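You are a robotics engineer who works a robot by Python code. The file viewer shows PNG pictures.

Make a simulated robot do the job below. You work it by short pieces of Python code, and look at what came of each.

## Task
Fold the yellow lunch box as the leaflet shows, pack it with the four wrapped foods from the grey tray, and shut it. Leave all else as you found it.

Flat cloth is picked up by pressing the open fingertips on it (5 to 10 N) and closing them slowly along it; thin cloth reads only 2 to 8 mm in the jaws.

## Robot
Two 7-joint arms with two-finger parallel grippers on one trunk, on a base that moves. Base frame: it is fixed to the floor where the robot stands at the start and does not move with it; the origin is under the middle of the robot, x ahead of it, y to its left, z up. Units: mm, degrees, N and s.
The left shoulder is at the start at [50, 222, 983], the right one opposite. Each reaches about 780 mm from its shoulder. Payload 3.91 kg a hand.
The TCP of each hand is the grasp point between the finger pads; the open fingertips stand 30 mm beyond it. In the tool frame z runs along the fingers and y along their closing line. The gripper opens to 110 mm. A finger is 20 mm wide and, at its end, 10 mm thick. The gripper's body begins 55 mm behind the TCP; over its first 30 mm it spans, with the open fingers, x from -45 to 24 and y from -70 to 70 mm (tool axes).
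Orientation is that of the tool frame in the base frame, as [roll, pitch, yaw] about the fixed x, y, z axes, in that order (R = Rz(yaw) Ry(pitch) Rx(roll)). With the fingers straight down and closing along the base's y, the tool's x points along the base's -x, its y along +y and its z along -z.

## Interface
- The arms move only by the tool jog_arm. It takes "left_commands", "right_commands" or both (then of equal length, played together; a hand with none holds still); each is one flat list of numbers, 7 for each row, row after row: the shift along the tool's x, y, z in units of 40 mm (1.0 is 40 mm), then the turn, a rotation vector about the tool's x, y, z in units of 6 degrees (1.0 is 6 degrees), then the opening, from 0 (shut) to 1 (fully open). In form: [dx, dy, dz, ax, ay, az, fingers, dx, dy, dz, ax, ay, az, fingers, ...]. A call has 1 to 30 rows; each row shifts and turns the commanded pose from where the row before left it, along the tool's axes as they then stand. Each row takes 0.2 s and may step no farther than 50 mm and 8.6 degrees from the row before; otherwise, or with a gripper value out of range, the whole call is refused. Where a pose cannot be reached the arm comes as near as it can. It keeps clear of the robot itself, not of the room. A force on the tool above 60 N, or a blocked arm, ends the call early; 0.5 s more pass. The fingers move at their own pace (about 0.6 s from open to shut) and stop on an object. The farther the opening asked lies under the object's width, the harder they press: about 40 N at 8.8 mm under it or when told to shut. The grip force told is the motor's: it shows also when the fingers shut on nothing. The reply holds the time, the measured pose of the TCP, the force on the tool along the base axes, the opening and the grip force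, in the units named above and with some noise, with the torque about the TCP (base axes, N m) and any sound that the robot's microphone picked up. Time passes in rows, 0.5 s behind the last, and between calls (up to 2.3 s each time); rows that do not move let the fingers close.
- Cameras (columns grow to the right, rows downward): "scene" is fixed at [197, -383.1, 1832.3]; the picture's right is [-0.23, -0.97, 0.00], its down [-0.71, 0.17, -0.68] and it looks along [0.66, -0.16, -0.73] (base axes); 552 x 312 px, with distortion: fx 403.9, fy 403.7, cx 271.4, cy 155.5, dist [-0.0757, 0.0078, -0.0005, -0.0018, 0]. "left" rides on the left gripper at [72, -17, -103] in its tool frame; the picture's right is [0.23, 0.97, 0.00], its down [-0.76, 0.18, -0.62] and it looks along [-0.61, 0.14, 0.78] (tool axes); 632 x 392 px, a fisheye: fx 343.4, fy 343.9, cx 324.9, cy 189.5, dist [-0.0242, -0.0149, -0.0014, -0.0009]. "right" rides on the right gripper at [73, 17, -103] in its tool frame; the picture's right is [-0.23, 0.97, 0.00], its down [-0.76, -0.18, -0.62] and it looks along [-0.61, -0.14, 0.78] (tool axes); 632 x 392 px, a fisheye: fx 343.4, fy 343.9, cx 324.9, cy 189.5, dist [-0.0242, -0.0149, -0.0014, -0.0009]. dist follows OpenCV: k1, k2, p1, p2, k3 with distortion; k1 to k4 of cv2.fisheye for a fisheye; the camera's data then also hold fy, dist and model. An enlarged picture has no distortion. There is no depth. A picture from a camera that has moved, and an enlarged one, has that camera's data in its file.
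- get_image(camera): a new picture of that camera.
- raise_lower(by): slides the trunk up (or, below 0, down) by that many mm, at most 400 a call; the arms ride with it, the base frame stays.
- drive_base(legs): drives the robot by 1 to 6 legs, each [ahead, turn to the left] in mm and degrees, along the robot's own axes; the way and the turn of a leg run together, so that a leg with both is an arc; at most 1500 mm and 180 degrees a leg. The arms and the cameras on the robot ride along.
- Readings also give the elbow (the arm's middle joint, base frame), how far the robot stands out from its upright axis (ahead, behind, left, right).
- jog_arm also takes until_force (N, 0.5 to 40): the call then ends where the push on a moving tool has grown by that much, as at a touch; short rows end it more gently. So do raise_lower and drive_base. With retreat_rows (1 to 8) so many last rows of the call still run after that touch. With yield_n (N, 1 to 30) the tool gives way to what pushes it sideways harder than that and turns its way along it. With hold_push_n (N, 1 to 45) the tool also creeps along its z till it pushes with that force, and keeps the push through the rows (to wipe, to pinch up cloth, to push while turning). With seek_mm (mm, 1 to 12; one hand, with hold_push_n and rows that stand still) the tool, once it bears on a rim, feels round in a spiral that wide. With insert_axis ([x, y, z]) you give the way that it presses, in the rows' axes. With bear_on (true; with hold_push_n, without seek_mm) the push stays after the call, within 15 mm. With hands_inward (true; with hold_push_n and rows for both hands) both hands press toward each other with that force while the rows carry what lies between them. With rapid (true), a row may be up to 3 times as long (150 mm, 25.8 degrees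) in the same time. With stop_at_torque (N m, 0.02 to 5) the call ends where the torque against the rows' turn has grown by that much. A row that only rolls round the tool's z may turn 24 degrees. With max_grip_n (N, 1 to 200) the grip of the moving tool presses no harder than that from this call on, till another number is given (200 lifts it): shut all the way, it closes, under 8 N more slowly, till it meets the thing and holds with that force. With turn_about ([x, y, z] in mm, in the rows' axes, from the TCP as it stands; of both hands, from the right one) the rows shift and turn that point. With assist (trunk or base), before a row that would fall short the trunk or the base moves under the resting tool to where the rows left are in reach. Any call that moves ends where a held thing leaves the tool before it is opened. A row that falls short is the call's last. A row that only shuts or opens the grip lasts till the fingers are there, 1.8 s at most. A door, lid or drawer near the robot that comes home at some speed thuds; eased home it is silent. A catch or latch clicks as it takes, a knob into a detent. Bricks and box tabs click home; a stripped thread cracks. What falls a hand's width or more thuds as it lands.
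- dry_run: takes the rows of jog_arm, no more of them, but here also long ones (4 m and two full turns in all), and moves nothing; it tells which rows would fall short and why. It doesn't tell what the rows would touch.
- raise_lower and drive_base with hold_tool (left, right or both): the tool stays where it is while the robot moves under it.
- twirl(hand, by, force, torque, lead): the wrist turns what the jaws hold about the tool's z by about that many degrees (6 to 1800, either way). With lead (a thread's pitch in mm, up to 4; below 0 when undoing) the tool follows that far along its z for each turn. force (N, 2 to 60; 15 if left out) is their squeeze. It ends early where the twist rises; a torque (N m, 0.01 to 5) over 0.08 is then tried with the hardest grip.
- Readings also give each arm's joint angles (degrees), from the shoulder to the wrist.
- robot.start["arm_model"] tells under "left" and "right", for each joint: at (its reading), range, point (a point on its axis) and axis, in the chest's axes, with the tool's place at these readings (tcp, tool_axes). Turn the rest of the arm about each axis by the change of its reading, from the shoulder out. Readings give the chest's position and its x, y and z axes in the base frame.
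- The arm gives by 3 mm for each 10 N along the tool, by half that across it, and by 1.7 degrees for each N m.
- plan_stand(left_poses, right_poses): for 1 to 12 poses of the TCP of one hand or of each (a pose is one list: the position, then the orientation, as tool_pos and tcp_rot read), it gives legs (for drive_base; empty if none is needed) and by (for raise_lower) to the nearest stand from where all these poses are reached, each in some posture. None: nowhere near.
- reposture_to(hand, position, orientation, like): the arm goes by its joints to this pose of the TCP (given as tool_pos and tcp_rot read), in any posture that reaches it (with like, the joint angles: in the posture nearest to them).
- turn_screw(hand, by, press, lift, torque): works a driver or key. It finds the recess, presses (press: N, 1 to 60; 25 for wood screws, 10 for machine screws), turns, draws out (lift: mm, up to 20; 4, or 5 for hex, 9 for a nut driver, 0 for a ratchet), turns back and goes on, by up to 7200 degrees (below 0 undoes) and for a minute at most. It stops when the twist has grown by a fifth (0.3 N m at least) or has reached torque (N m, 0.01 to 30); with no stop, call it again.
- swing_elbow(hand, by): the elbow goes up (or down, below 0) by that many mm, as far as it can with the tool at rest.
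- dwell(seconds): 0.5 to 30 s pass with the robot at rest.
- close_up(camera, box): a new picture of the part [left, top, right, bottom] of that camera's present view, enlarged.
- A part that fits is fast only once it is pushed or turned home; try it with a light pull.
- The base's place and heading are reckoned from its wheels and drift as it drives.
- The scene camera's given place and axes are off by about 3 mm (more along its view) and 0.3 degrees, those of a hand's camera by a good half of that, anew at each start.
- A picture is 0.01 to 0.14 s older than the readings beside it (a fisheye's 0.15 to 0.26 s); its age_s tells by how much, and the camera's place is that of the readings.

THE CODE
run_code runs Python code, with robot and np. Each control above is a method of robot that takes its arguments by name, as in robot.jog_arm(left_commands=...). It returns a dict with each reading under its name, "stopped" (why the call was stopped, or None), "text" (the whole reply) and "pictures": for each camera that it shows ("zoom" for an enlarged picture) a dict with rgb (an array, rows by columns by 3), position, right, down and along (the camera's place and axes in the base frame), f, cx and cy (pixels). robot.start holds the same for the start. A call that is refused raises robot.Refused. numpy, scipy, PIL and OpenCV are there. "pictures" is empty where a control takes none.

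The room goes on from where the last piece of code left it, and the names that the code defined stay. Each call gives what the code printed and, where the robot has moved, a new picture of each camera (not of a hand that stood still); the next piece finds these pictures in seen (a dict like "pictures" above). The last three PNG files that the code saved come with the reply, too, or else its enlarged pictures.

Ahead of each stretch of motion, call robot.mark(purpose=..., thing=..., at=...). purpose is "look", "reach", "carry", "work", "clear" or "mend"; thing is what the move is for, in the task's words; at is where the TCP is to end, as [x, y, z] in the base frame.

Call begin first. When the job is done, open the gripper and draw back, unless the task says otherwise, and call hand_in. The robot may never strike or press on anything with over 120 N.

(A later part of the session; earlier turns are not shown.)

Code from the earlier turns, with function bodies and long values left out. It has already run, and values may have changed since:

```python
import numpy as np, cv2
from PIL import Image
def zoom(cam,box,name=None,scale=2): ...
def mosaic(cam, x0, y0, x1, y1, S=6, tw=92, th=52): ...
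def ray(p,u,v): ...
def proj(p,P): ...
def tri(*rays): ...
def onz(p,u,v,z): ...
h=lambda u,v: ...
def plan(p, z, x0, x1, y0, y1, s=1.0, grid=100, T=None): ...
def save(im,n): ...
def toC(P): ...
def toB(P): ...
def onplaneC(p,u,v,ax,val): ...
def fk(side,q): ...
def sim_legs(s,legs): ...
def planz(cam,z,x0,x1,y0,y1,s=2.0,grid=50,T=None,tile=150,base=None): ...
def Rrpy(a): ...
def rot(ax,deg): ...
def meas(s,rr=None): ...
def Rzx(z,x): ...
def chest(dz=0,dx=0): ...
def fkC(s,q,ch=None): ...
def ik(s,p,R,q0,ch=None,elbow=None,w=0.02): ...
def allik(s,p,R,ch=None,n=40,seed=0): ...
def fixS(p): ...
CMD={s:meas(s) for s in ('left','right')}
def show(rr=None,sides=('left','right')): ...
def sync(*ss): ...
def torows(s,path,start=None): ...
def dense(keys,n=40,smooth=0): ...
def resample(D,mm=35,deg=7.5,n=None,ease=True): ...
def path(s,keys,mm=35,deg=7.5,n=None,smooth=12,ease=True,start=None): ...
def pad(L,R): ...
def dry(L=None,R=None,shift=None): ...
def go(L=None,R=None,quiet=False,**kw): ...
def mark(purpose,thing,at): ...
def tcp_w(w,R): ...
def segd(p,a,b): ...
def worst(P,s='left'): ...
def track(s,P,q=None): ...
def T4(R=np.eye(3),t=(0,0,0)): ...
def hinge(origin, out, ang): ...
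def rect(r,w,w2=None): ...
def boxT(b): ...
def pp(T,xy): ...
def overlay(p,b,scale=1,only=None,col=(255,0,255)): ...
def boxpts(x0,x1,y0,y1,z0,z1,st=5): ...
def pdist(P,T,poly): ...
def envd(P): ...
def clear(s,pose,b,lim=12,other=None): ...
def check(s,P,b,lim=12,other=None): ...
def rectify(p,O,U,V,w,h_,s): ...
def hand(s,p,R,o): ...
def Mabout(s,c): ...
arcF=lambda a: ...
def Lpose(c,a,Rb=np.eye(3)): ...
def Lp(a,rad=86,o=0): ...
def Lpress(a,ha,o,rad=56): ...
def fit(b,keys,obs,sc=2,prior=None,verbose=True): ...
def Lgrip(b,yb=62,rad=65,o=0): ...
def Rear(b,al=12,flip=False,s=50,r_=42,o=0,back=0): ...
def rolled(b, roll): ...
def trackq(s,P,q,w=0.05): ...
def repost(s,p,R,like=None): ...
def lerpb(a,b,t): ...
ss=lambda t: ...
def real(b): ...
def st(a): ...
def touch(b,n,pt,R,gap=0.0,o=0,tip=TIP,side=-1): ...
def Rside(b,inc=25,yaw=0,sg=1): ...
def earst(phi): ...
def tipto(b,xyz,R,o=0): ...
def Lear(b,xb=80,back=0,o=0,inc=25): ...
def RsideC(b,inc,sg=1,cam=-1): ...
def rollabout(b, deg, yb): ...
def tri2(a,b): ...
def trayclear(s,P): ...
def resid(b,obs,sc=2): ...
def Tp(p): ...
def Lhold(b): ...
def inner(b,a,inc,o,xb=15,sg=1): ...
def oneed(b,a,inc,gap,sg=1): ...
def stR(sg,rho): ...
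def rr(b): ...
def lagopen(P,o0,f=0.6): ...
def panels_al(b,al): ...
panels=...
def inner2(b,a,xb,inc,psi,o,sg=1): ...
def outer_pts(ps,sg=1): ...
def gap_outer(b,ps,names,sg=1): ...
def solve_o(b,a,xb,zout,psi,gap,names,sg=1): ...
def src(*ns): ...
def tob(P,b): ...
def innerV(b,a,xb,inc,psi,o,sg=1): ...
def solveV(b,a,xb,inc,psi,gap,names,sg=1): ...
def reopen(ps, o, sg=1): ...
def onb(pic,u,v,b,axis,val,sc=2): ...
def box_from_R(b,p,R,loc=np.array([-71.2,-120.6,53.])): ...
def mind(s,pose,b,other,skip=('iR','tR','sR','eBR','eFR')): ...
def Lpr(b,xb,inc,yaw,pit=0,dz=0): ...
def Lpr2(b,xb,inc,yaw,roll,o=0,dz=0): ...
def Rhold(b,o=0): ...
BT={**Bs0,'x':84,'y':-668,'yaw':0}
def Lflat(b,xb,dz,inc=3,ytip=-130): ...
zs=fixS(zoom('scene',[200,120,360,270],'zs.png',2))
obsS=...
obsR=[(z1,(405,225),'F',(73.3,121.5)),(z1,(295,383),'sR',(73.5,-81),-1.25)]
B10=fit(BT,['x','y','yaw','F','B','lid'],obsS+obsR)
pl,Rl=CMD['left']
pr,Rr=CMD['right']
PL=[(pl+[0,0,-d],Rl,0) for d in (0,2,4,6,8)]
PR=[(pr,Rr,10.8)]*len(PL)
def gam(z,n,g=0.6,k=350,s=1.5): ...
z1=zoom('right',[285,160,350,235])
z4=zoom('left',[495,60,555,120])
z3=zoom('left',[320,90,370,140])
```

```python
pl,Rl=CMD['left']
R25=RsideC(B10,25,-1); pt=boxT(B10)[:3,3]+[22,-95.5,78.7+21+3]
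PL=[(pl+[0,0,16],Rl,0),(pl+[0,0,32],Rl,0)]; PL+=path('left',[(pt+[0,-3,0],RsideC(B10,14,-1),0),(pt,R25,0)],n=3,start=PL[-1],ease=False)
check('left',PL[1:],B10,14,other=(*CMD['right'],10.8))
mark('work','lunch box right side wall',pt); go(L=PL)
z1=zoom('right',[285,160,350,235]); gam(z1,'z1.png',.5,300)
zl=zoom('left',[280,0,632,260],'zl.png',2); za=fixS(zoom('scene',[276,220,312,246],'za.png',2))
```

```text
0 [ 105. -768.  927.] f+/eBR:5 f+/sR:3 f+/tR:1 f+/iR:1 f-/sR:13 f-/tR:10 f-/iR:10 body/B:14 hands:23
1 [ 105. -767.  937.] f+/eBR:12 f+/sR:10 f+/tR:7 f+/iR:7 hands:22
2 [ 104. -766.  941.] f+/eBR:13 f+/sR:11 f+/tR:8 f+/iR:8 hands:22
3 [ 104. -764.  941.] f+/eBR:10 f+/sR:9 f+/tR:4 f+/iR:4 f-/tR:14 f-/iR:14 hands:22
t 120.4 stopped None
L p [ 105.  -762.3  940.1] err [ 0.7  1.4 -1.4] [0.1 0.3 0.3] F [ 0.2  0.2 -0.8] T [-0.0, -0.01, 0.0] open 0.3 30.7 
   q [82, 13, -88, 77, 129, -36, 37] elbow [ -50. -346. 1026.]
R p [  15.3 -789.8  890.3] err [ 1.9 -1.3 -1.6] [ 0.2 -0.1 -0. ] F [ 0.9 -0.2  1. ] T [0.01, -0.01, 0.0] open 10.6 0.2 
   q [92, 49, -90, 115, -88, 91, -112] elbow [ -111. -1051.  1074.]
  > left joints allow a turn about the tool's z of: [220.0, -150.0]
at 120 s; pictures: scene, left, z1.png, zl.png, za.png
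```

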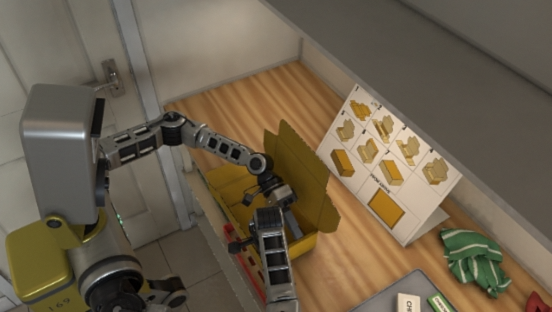

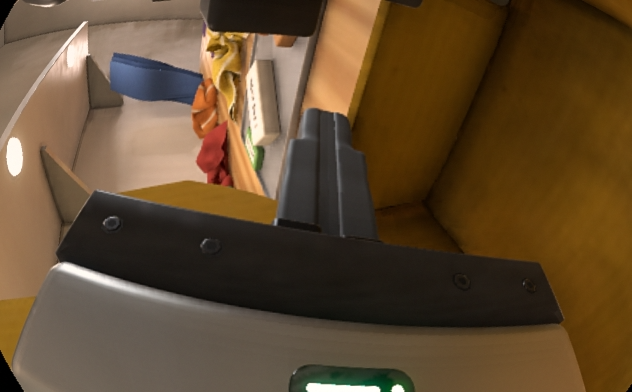

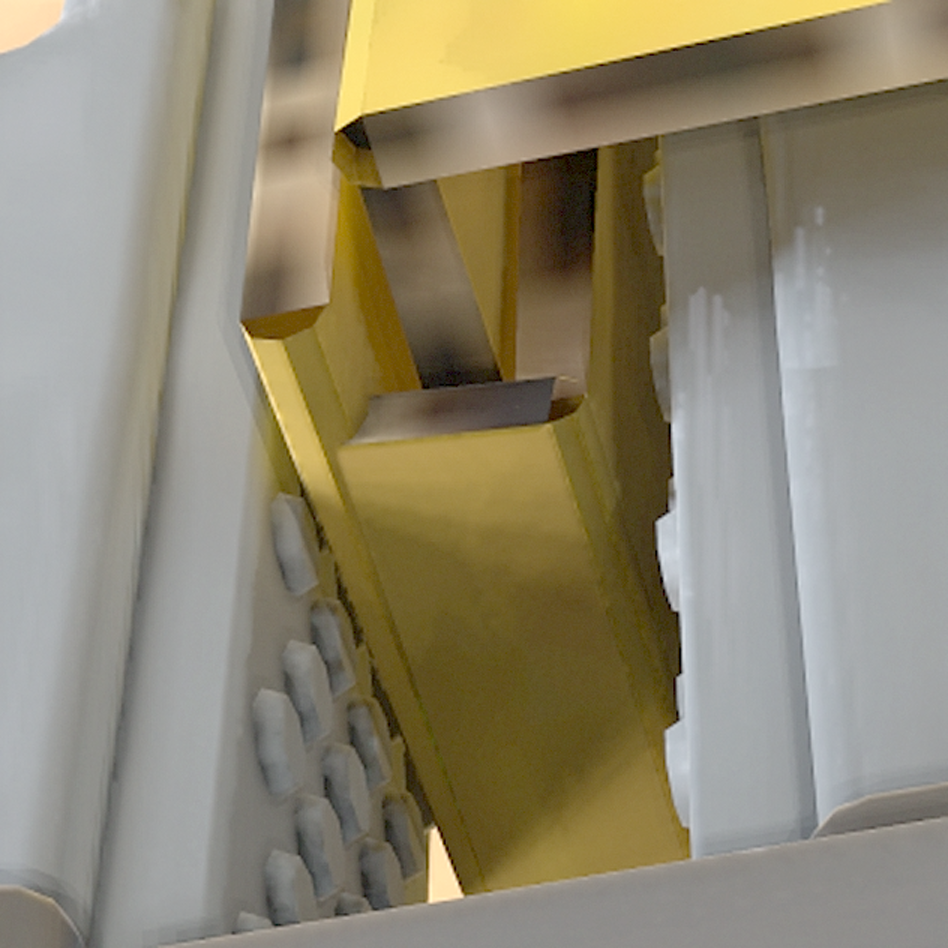

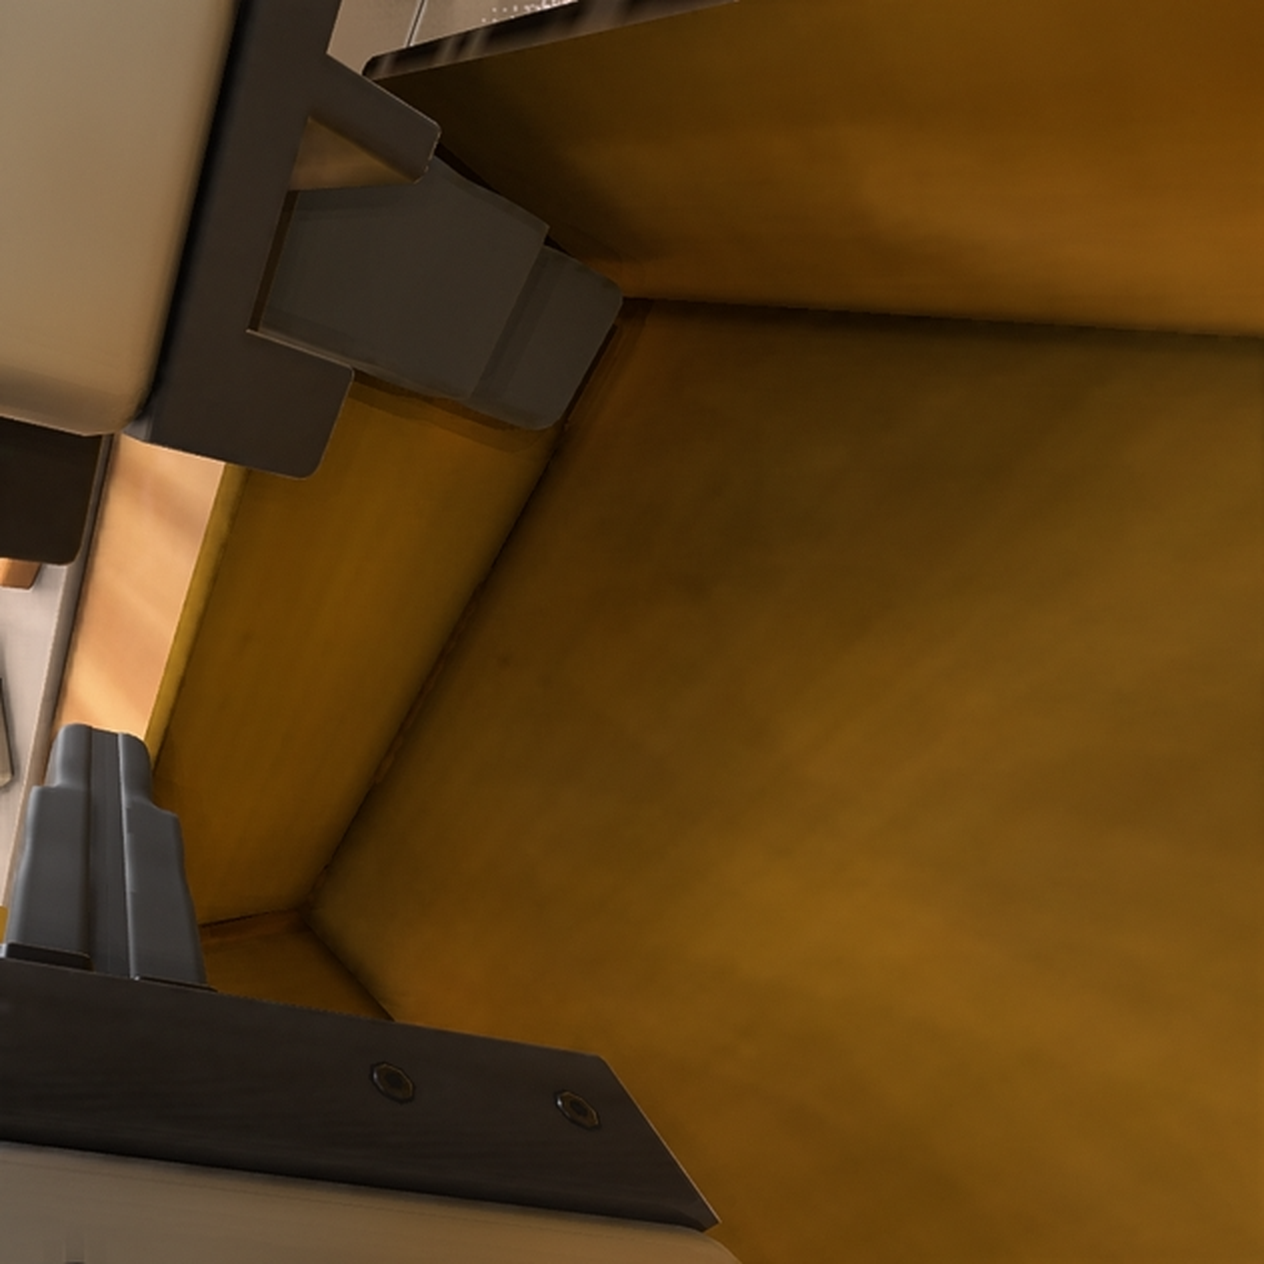

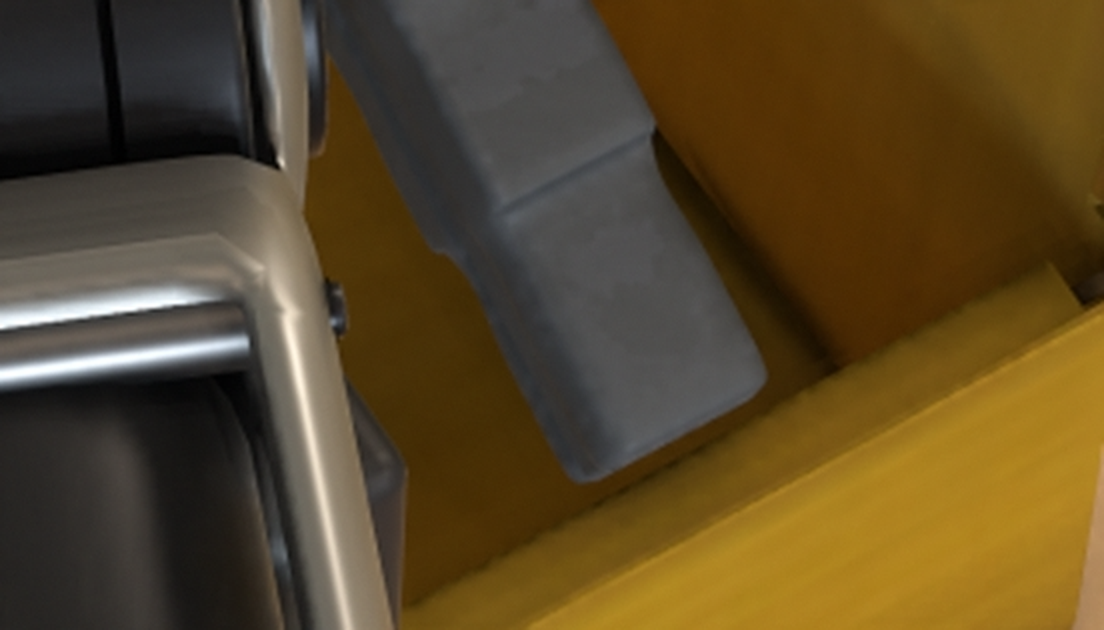

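```python
for uv in [(247,465),(165,760)]: print('inner top',onb(zl,*uv,B10,2,75))
for uv in [(225,462),(145,742)]: print('outer top',onb(zl,*uv,B10,2,75.3))
for uv in [(565,425),(400,745),(312,900)]: print('bottom',onb(zl,*uv,B10,2,1.5))
p,R=meas('left'); print(tob(np.array([[0,10,26],[0,7,30],[0,10,30],[0,-7,30]])@R.T+p,B10))
for uv in [(680,428)]: print(onb(za,*uv,B10,2,93))
for uv in [(680,458),(720,520)]: print(onb(za,*uv,B10,2,75.5))
z4=zoom('left',[455,20,535,100]); gam(z4,'z4.png')
```

```text
inner top [ -39.4 -123.2   75. ]
inner top [  18.  -118.5   75. ]
outer top [ -38.5 -129.6   75.3]
outer top [  18.5 -127.5   75.3]
bottom [ -59.8 -120.6    1.5]
bottom [  13.2 -116.9    1.5]
bottom [  69.2 -116.7    1.5]
[[  22.6 -113.4   81.2]
 [  22.6 -118.3   82.2]
 [  22.6 -117.1   79.5]
 [  22.7 -124.3   94.9]]
[  21.4 -124.2   93. ]
[  26.  -118.9   75.5]
[  25.5 -127.5   75.5]
at 120 s; pictures: z4.png
```

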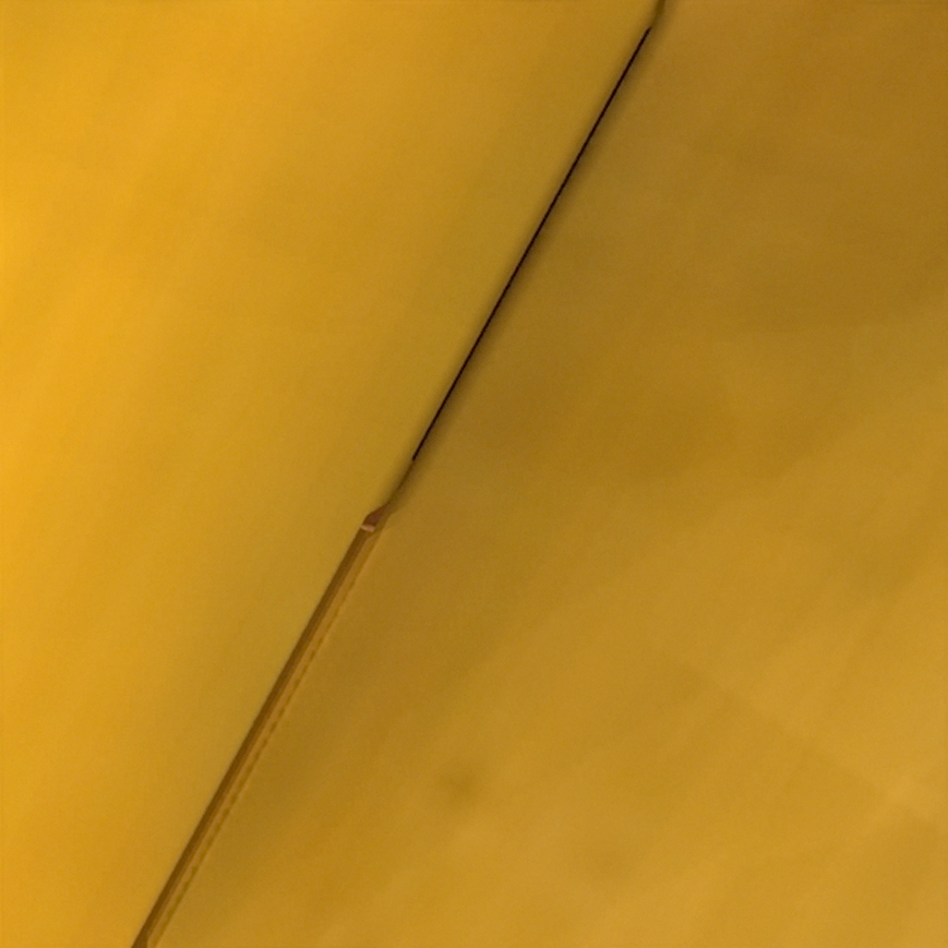

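```python
pl,Rl=CMD['left']
PL=[(pl+[0,-4,-d],Rl,0) for d in (2,6,10,14,18,22,26)]
go(L=PL,until_force=28)
z1=zoom('right',[285,160,350,235]); gam(z1,'z1.png',.5,300)
z4=zoom('left',[455,20,535,100]); gam(z4,'z4.png'); z3=zoom('left',[315,85,385,155]); gam(z3,'z3.png',.7,300)
```

```text
t 122.5 stopped stopped in row 7 (left hand): the force on the tool changed by as much as was asked; the commanded pose now lies on the row's line, as far along as the tool got
L p [ 105.5 -765.9  935.8] err [ 1.2  1.8 20.3] [-2.2 -0.6  0.4] F [-1.8  0.7  4.6] T [-0.05, 0.04, -0.02] open 0.3 31.6 
   q [79, 13, -85, 76, 128, -36, 35] elbow [ -51. -349. 1014.]
R p [  15.4 -790.7  889. ] err [ 2.1 -2.3 -2.9] [ 0.2 -0.1 -0. ] F [-0.6 -0.8 -0.3] T [0.03, -0.02, 0.0] open 10.6 0.5 
   q [92, 49, -90, 116, -88, 91, -112] elbow [ -112. -1054.  1075.]
  > left joints allow a turn about the tool's z of: [210.0, -160.0]
  > stopped in row 7 (left hand): the force on the tool changed by as much as was asked; the commanded pose now lies on the row's line, as far along as the tool got
at 122 s; pictures: scene, left, z1.png, z4.png, z3.png
```

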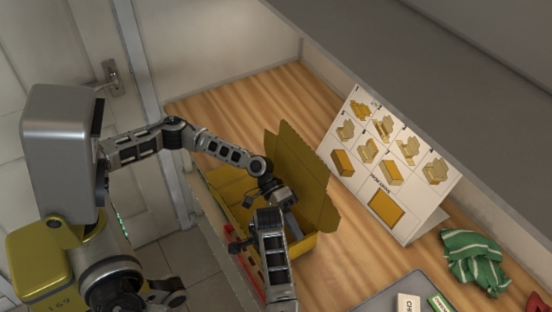

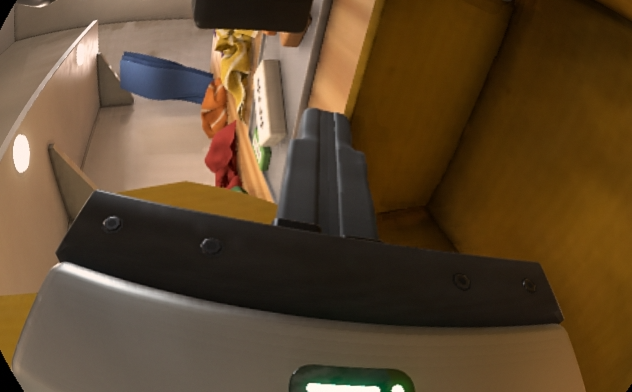

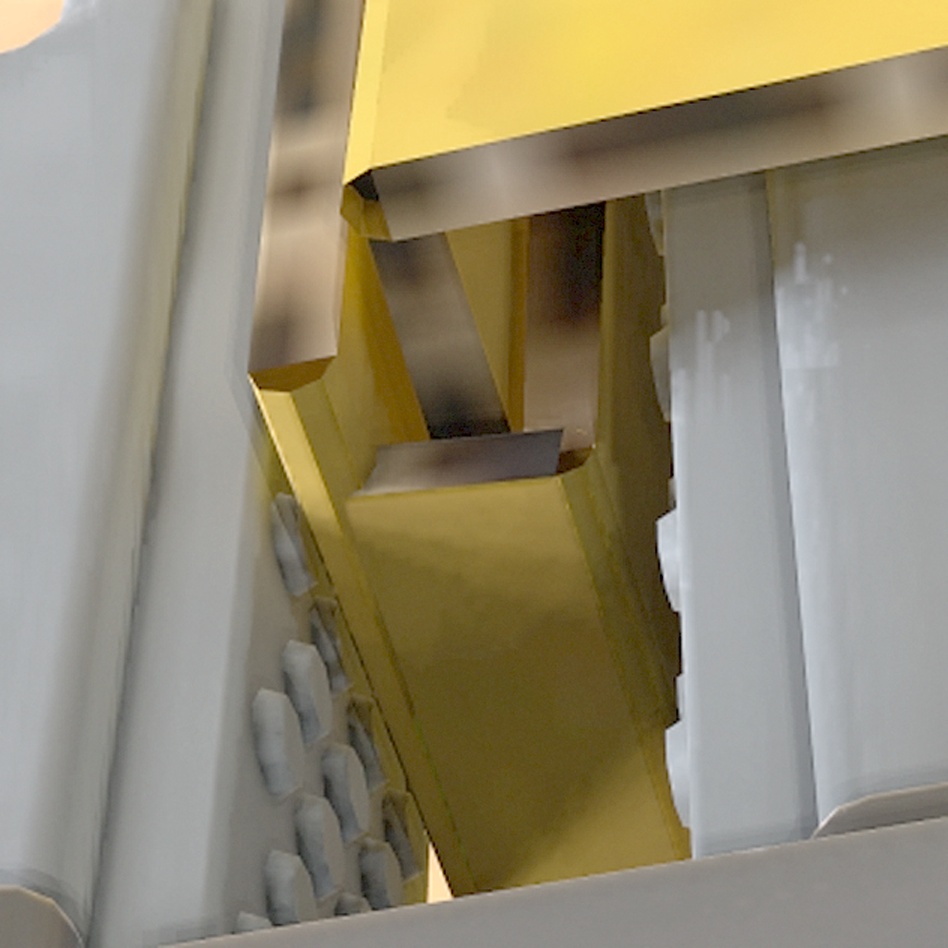

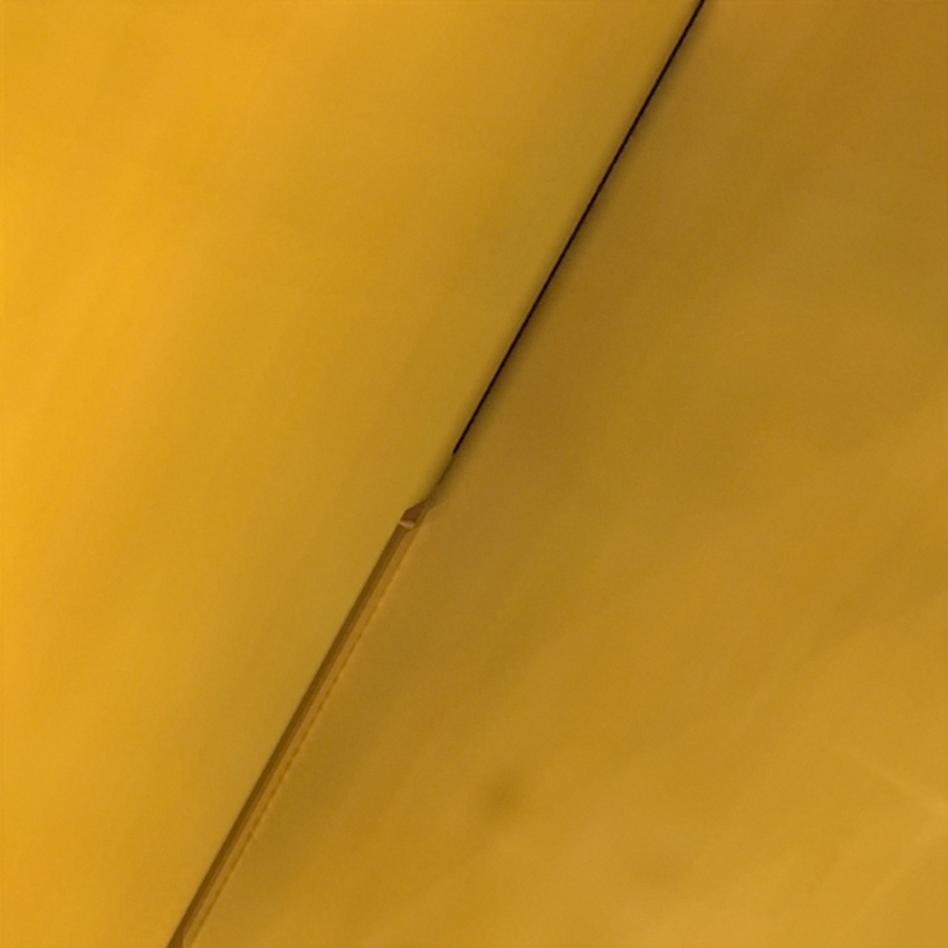

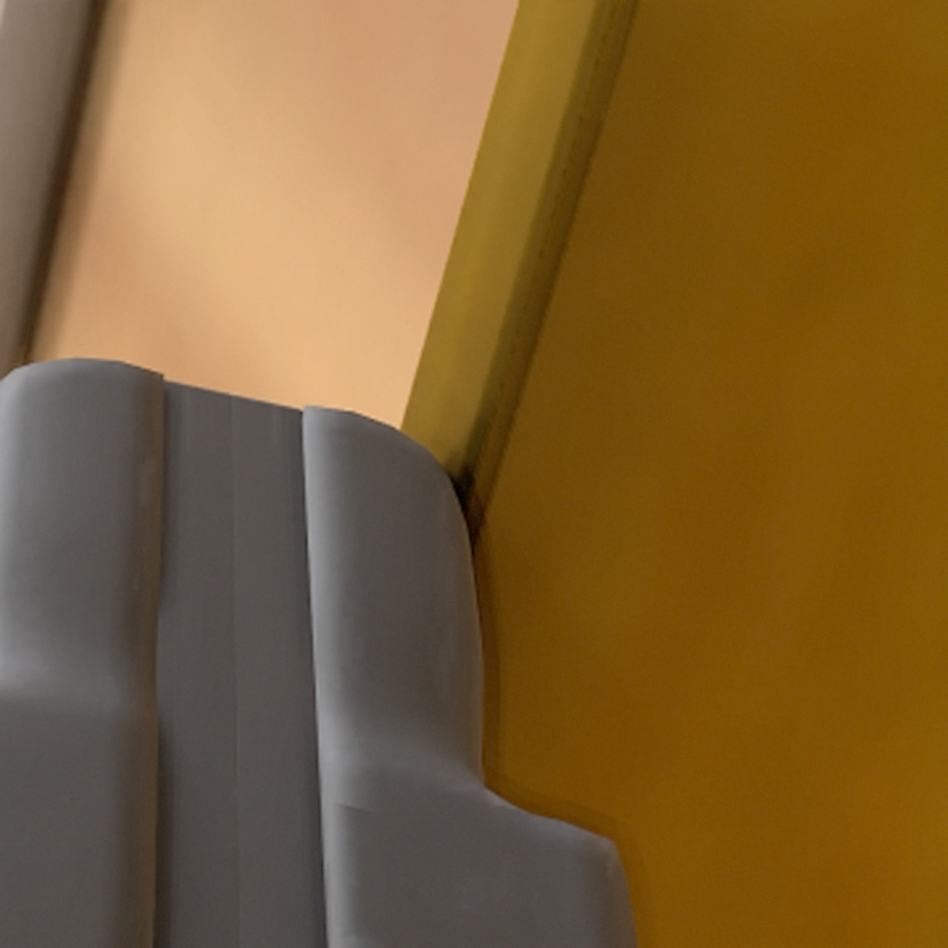

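```python
CMD['left']=(np.array([104.3,-767.7,933.5]),CMD['left'][1])
BL={**B10,'x':84.3,'y':-668.8,'yaw':0,'z':838.8,'F':84,'B':85.3,'lid':0,'alR':84,'sR':90,'rR':180,'eFL':0,'eBL':0}
def Lyaw(b,inc,yaw): return boxT(b)[:3,:3]@rot('z',yaw)@RsideC(b,inc,-1)
def earpose(b,n,phi,yaw=0,inc=24,s=57,r=44,gap=0):
    bb={**b,n:phi}; return touch(bb,n,(s,r if n=='eFL' else -r),Lyaw(b,inc,yaw),gap=gap),bb
print(pp(panels(BL)['eFL'][0],(57,44))-[84.3,-668.8,838.8],pp(panels(BL)['eBL'][0],(57,-44))-[84.3,-668.8,838.8])
ps0,_=earpose(BL,'eFL',0,gap=12)
Ra=Lyaw(BL,24,0)
keys_=[tipto(BL,(20,-105,108),Ra),tipto(BL,(0,60,112),Ra),tipto(BL,(-95,190,100),Ra),ps0]
PL=path('left',keys_,mm=46,smooth=14); Bs=[BL]*len(PL)
for phi in (4,20,38,56,74,92,108,122,134,143,149):
    ps,bb=earpose(BL,'eFL',phi); PL.append(ps); Bs.append(bb)
PR=[(*CMD['right'],0)]*len(PL)
print(len(PL)); check('left',PL,Bs,12,other=PR[0]); print(worst(PL)); track('left',PL); dry(L=PL)
```

```text
[[-84.6 178.   43.8]] [[ 83.6 178.   43.9]]
21
0 [ 104. -752.  952.] hands:22
1 [ 100. -708.  960.] hands:31
2 [  94. -664.  961.] hands:35
8 [ -19. -459.  916.] f+/eFL:7 f-/eFL:7
10 [  -9. -463.  894.] f+/eFL:3 f-/eFL:1
11 [   8. -463.  896.] f+/eFL:3 f-/eFL:1
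12 [  26. -468.  897.] f+/eFL:4 f-/eFL:0
13 [  41. -480.  899.] f+/eFL:4 f-/eFL:0
14 [  52. -498.  900.] f+/eFL:4 f-/eFL:0
15 [  57. -518.  901.] f+/eFL:4 f-/eFL:0
16 [  56. -531.  901.] f+/eFL:4 f-/eFL:0
17 [  52. -543.  900.] f+/eFL:3 f-/eFL:1
18 [  47. -553.  900.] f+/eFL:3 f-/eFL:1
19 [  42. -560.  899.] f+/eFL:3 f-/eFL:1
20 [  38. -564.  899.] f+/eFL:2 f-/eFL:1
(-119, 80)
0 [82, 15, -86, 79, 128, -37, 38] 0.0 [ -51. -335. 1029.]
3 [80, 38, -81, 94, 133, -45, 32] 0.0 [-100. -228. 1026.]
6 [74, 62, -77, 109, 140, -52, 23] 0.0 [-194. -144. 1028.]
9 [64, 73, -79, 115, 144, -49, 8] 0.0 [-252. -120. 1023.]
12 [67, 65, -79, 104, 143, -53, 10] 0.0 [-213. -137. 1014.]
15 [70, 55, -80, 99, 140, -50, 15] 0.0 [-168. -165. 1006.]
18 [71, 52, -82, 103, 137, -44, 20] 0.0 [-155. -175. 1004.]
20 [71, 51, -83, 105, 135, -41, 22] 0.0 [-154. -176. 1005.]
dry: every row is in reach
at 122 s; pictures: scene
```

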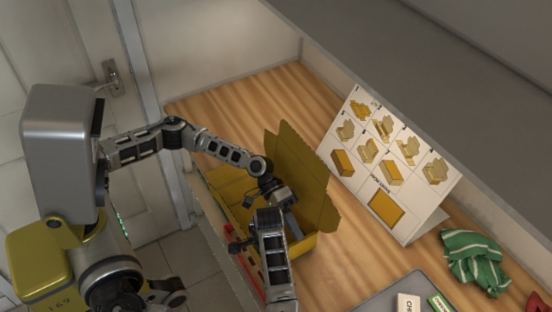

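```python
BL2={**BL,'y':BL['y']-26}
ps0,_=earpose(BL2,'eFL',0,gap=13,yaw=-8,inc=38,s=55,r=40)
keys_=[tipto(BL,(20,-100,108),Ra),tipto(BL2,(-5,60,112),Lyaw(BL,30,0)),tipto(BL2,(-100,178,104),Lyaw(BL,38,-8)),ps0]
PL=path('left',keys_,mm=46,smooth=14); n0=len(PL)
fr=[float(ss(np.clip((i-1)/4,0,1))) for i in range(n0)]; Bs=[lerpb(BL,BL2,f) for f in fr]
for phi in (4,20,38,56,74,92,108,122,134,143,149):
    ps,bb=earpose(BL2,'eFL',phi,yaw=np.interp(phi,[0,90],[-8,-14]),inc=38,s=55,r=40); PL.append(ps); Bs.append(bb); fr.append(1)
pr,Rr=CMD['right']; PR=[(pr+[0,-26*f,0],Rr,0) for f in fr]
print(len(PL)); check('left',PL,Bs,9,other=PR); w=worst(PL); print(w)
t=dry(L=PL,R=PR)
if w[1]>95 and 'every row' in t:
    mark('work','lunch box front left ear',PL[-1][0]); go(L=PL,R=PR)
    zl=zoom('left',[100,0,632,330],'zl.png',2); zs=fixS(zoom('scene',[180,130,350,280],'zs.png',2))
```

```text
20
0 [ 104. -750.  951.] hands:22
1 [  98. -706.  961.] hands:29
2 [  89. -661.  963.] hands:37
7 [ -18. -495.  919.] f+/eFL:8 f-/eFL:9
9 [  -5. -495.  896.] f+/eFL:0 f-/eFL:0
10 [  11. -494.  898.] f+/eFL:3 f-/eFL:1
11 [  28. -499.  900.] f+/eFL:4 f-/eFL:0
12 [  44. -510.  901.] f+/eFL:5 f-/eFL:0
13 [  55. -526.  902.] f+/eFL:5 f-/eFL:0
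14 [  61. -545.  903.] f+/eFL:6 f-/eFL:0
15 [  60. -562.  903.] f+/eFL:6 f-/eFL:0
16 [  57. -573.  902.] f+/eFL:5 f-/eFL:0
17 [  52. -582.  902.] f+/eFL:5 f-/eFL:0
18 [  47. -588.  901.] f+/eFL:4 f-/eFL:0
19 [  43. -592.  901.] f+/eFL:4 f-/eFL:0
(-140, 101)
dry: every row is in reach
t 125.0 stopped stopped in row 10 (left hand): the force on the tool passed its limit at 67 N (the readings are from after the stop); the commanded pose is now the measured one
L p [ -13.3 -494.6  920.7] err [-56.7  97.7  19.7] [-6.1 -1.4  6.4] F [-2.1  3.5  9.1] T [-0.07, 0.08, -0.01] open 0.3 0.0 
   q [78, 65, -84, 114, 134, -54, 20] elbow [-206. -139. 1037.]
R p [  15.5 -816.7  894.5] err [ 2.2 -2.2  2.6] [-0.8 -1.5  0.6] F [-0.6 -3.   2. ] T [-0.04, 0.01, 0.22] open 8.8 40.1 
   q [93, 53, -90, 117, -89, 92, -115] elbow [ -126. -1066.  1076.]
  > left joints allow a turn about the tool's z of: [200.0, -170.0]
  > right joints allow a turn about the tool's z of: [280.0, -50.0]
  > stops so far: 1, the hardest at 67 N
  > stopped in row 10 (left hand): the force on the tool passed its limit at 67 N (the readings are from after the stop); the commanded pose is now the measured one
at 125 s; hardest force stop 67 N; pictures: scene, right, left, zl.png, zs.png
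```

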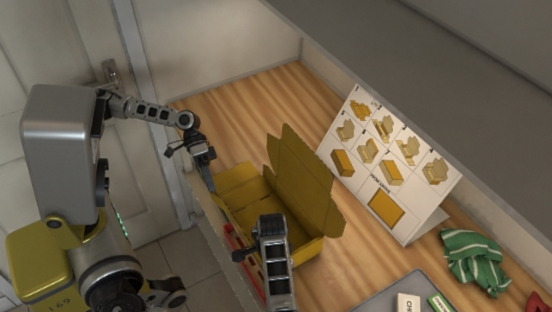

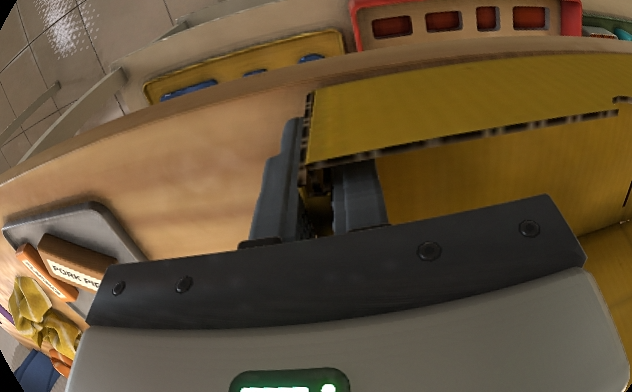

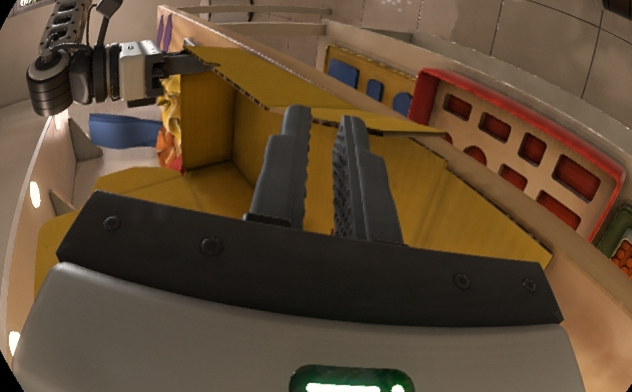

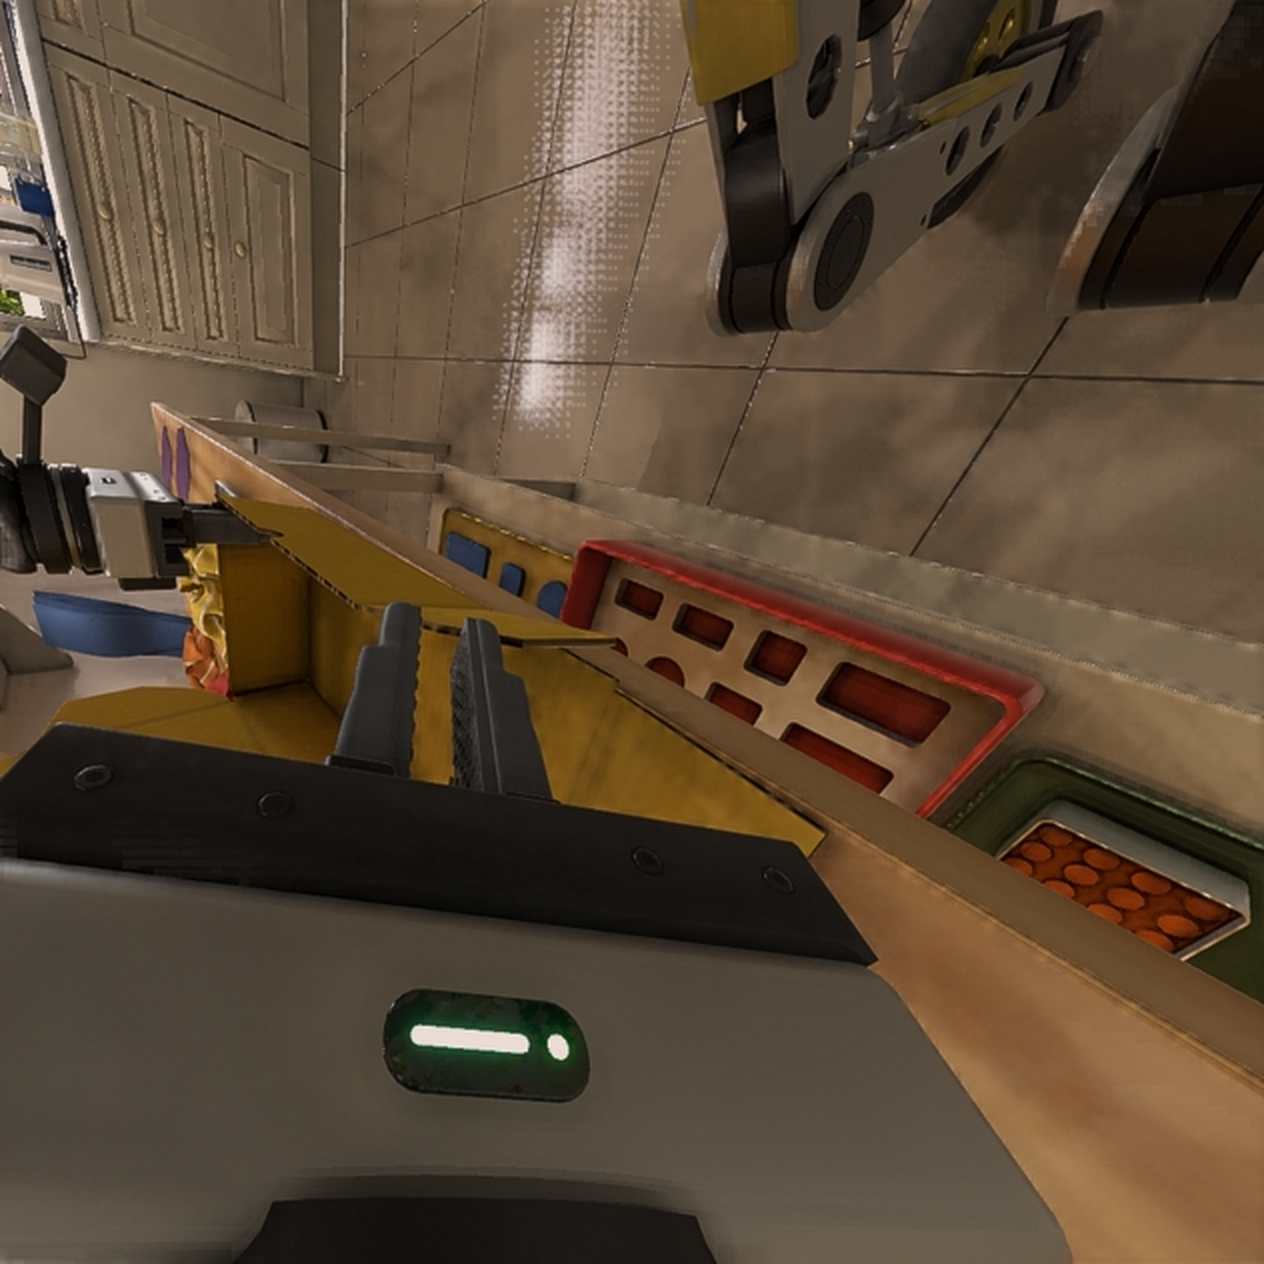

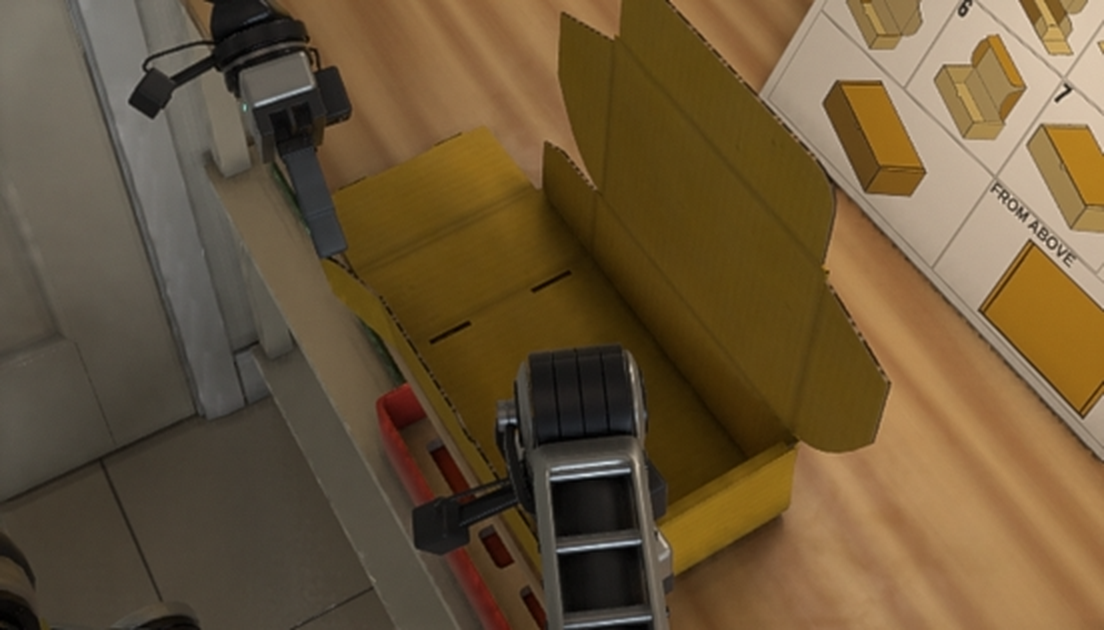

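```python
r=robot.get_image(camera='left'); print(r['text'][:600])
Image.fromarray(r['pictures']['left']['rgb']).resize((1264,784)).save('l.png')
z1=zoom('right',[285,150,350,235]); gam(z1,'z1.png',.5,300)
obsS=[(zs,(789,511),'sR',(0,81),-1.4),(zs,(799,442),'sR',(73.5,81),-1.4),(zs,(430,341),'base',(-58,117),1.4),(zs,(470,323),'base',(-27,117),1.4),(zs,(532,290),'base',(27,117),1.4),(zs,(571,272),'base',(58,117),1.4),(zs,(380,298),'F',(73.3,-121.5)),(zs,(563,12),'dL',(64.5,-126)),(zs,(889,381),'dR',(64.5,126)),(zs,(486,127),'iL',(71.5,-74)),(zs,(598,190),'B',(71.5,121)),(zs,(546,141),'eBL',(75,-56))]
obsL=[(zl,(616,640),'eFL',(75,7)),(zl,(826,832),'iL',(71.5,74)),(zl,(358,606),'F',(73.3,-121.5)),(zl,(218,488),'F',(73.3,121.5)),(zl,(308,682),'base',(79,-116),1.3),(zl,(615,680),'sL',(73.5,81),1.3)]
B11=fit({**BL2,'yaw':3},['x','y','z','yaw','roll','pitch','F','B','eFL','eBL'],obsS+obsL); resid(B11,obsS+obsL)
save(overlay(zl,B11,2),'o.png')
```

```text
taken
{'x': 83.1, 'y': -695.0, 'z': 842.2, 'yaw': 0.7, 'roll': -0.8, 'pitch': -2.6, 'F': 83.1, 'B': 84.3, 'eFL': -12.5, 'eBL': -0.3} rms 1.25 max 4.0
(789, 511) sR (0, 81) [-1.7 -1.4 -1.2]
(799, 442) sR (73.5, 81) [3.6 1.9 2.5]
(430, 341) base (-58, 117) [-0.8  1.1  0.5]
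(470, 323) base (-27, 117) [ 0.1 -0.3 -0.2]
(532, 290) base (27, 117) [-1.7  0.7 -0.2]
(571, 272) base (58, 117) [-0.2 -0.6 -0.5]
(380, 298) F (73.3, -121.5) [ 1.9 -0.8 -0.1]
(563, 12) dL (64.5, -126) [-0.8 -0.  -0.5]
(889, 381) dR (64.5, 126) [0.8 2.2 1.4]
(486, 127) iL (71.5, -74) [0.1 0.8 0.7]
(598, 190) B (71.5, 121) [0.  0.4 0.3]
(546, 141) eBL (75, -56) [-0.  -1.1 -0.8]
(616, 640) eFL (75, 7) [ 0.1 -0.7  0.5]
(826, 832) iL (71.5, 74) [ 1.7 -1.3  1.1]
(358, 606) F (73.3, -121.5) [1.  0.3 0.1]
(218, 488) F (73.3, 121.5) [-2.4  0.4 -3.9]
(308, 682) base (79, -116) [-1.3 -0.7 -0.3]
(615, 680) sL (73.5, 81) [-0.5 -1.1  0.4]
at 125 s; pictures: l.png, z1.png, o.png
```

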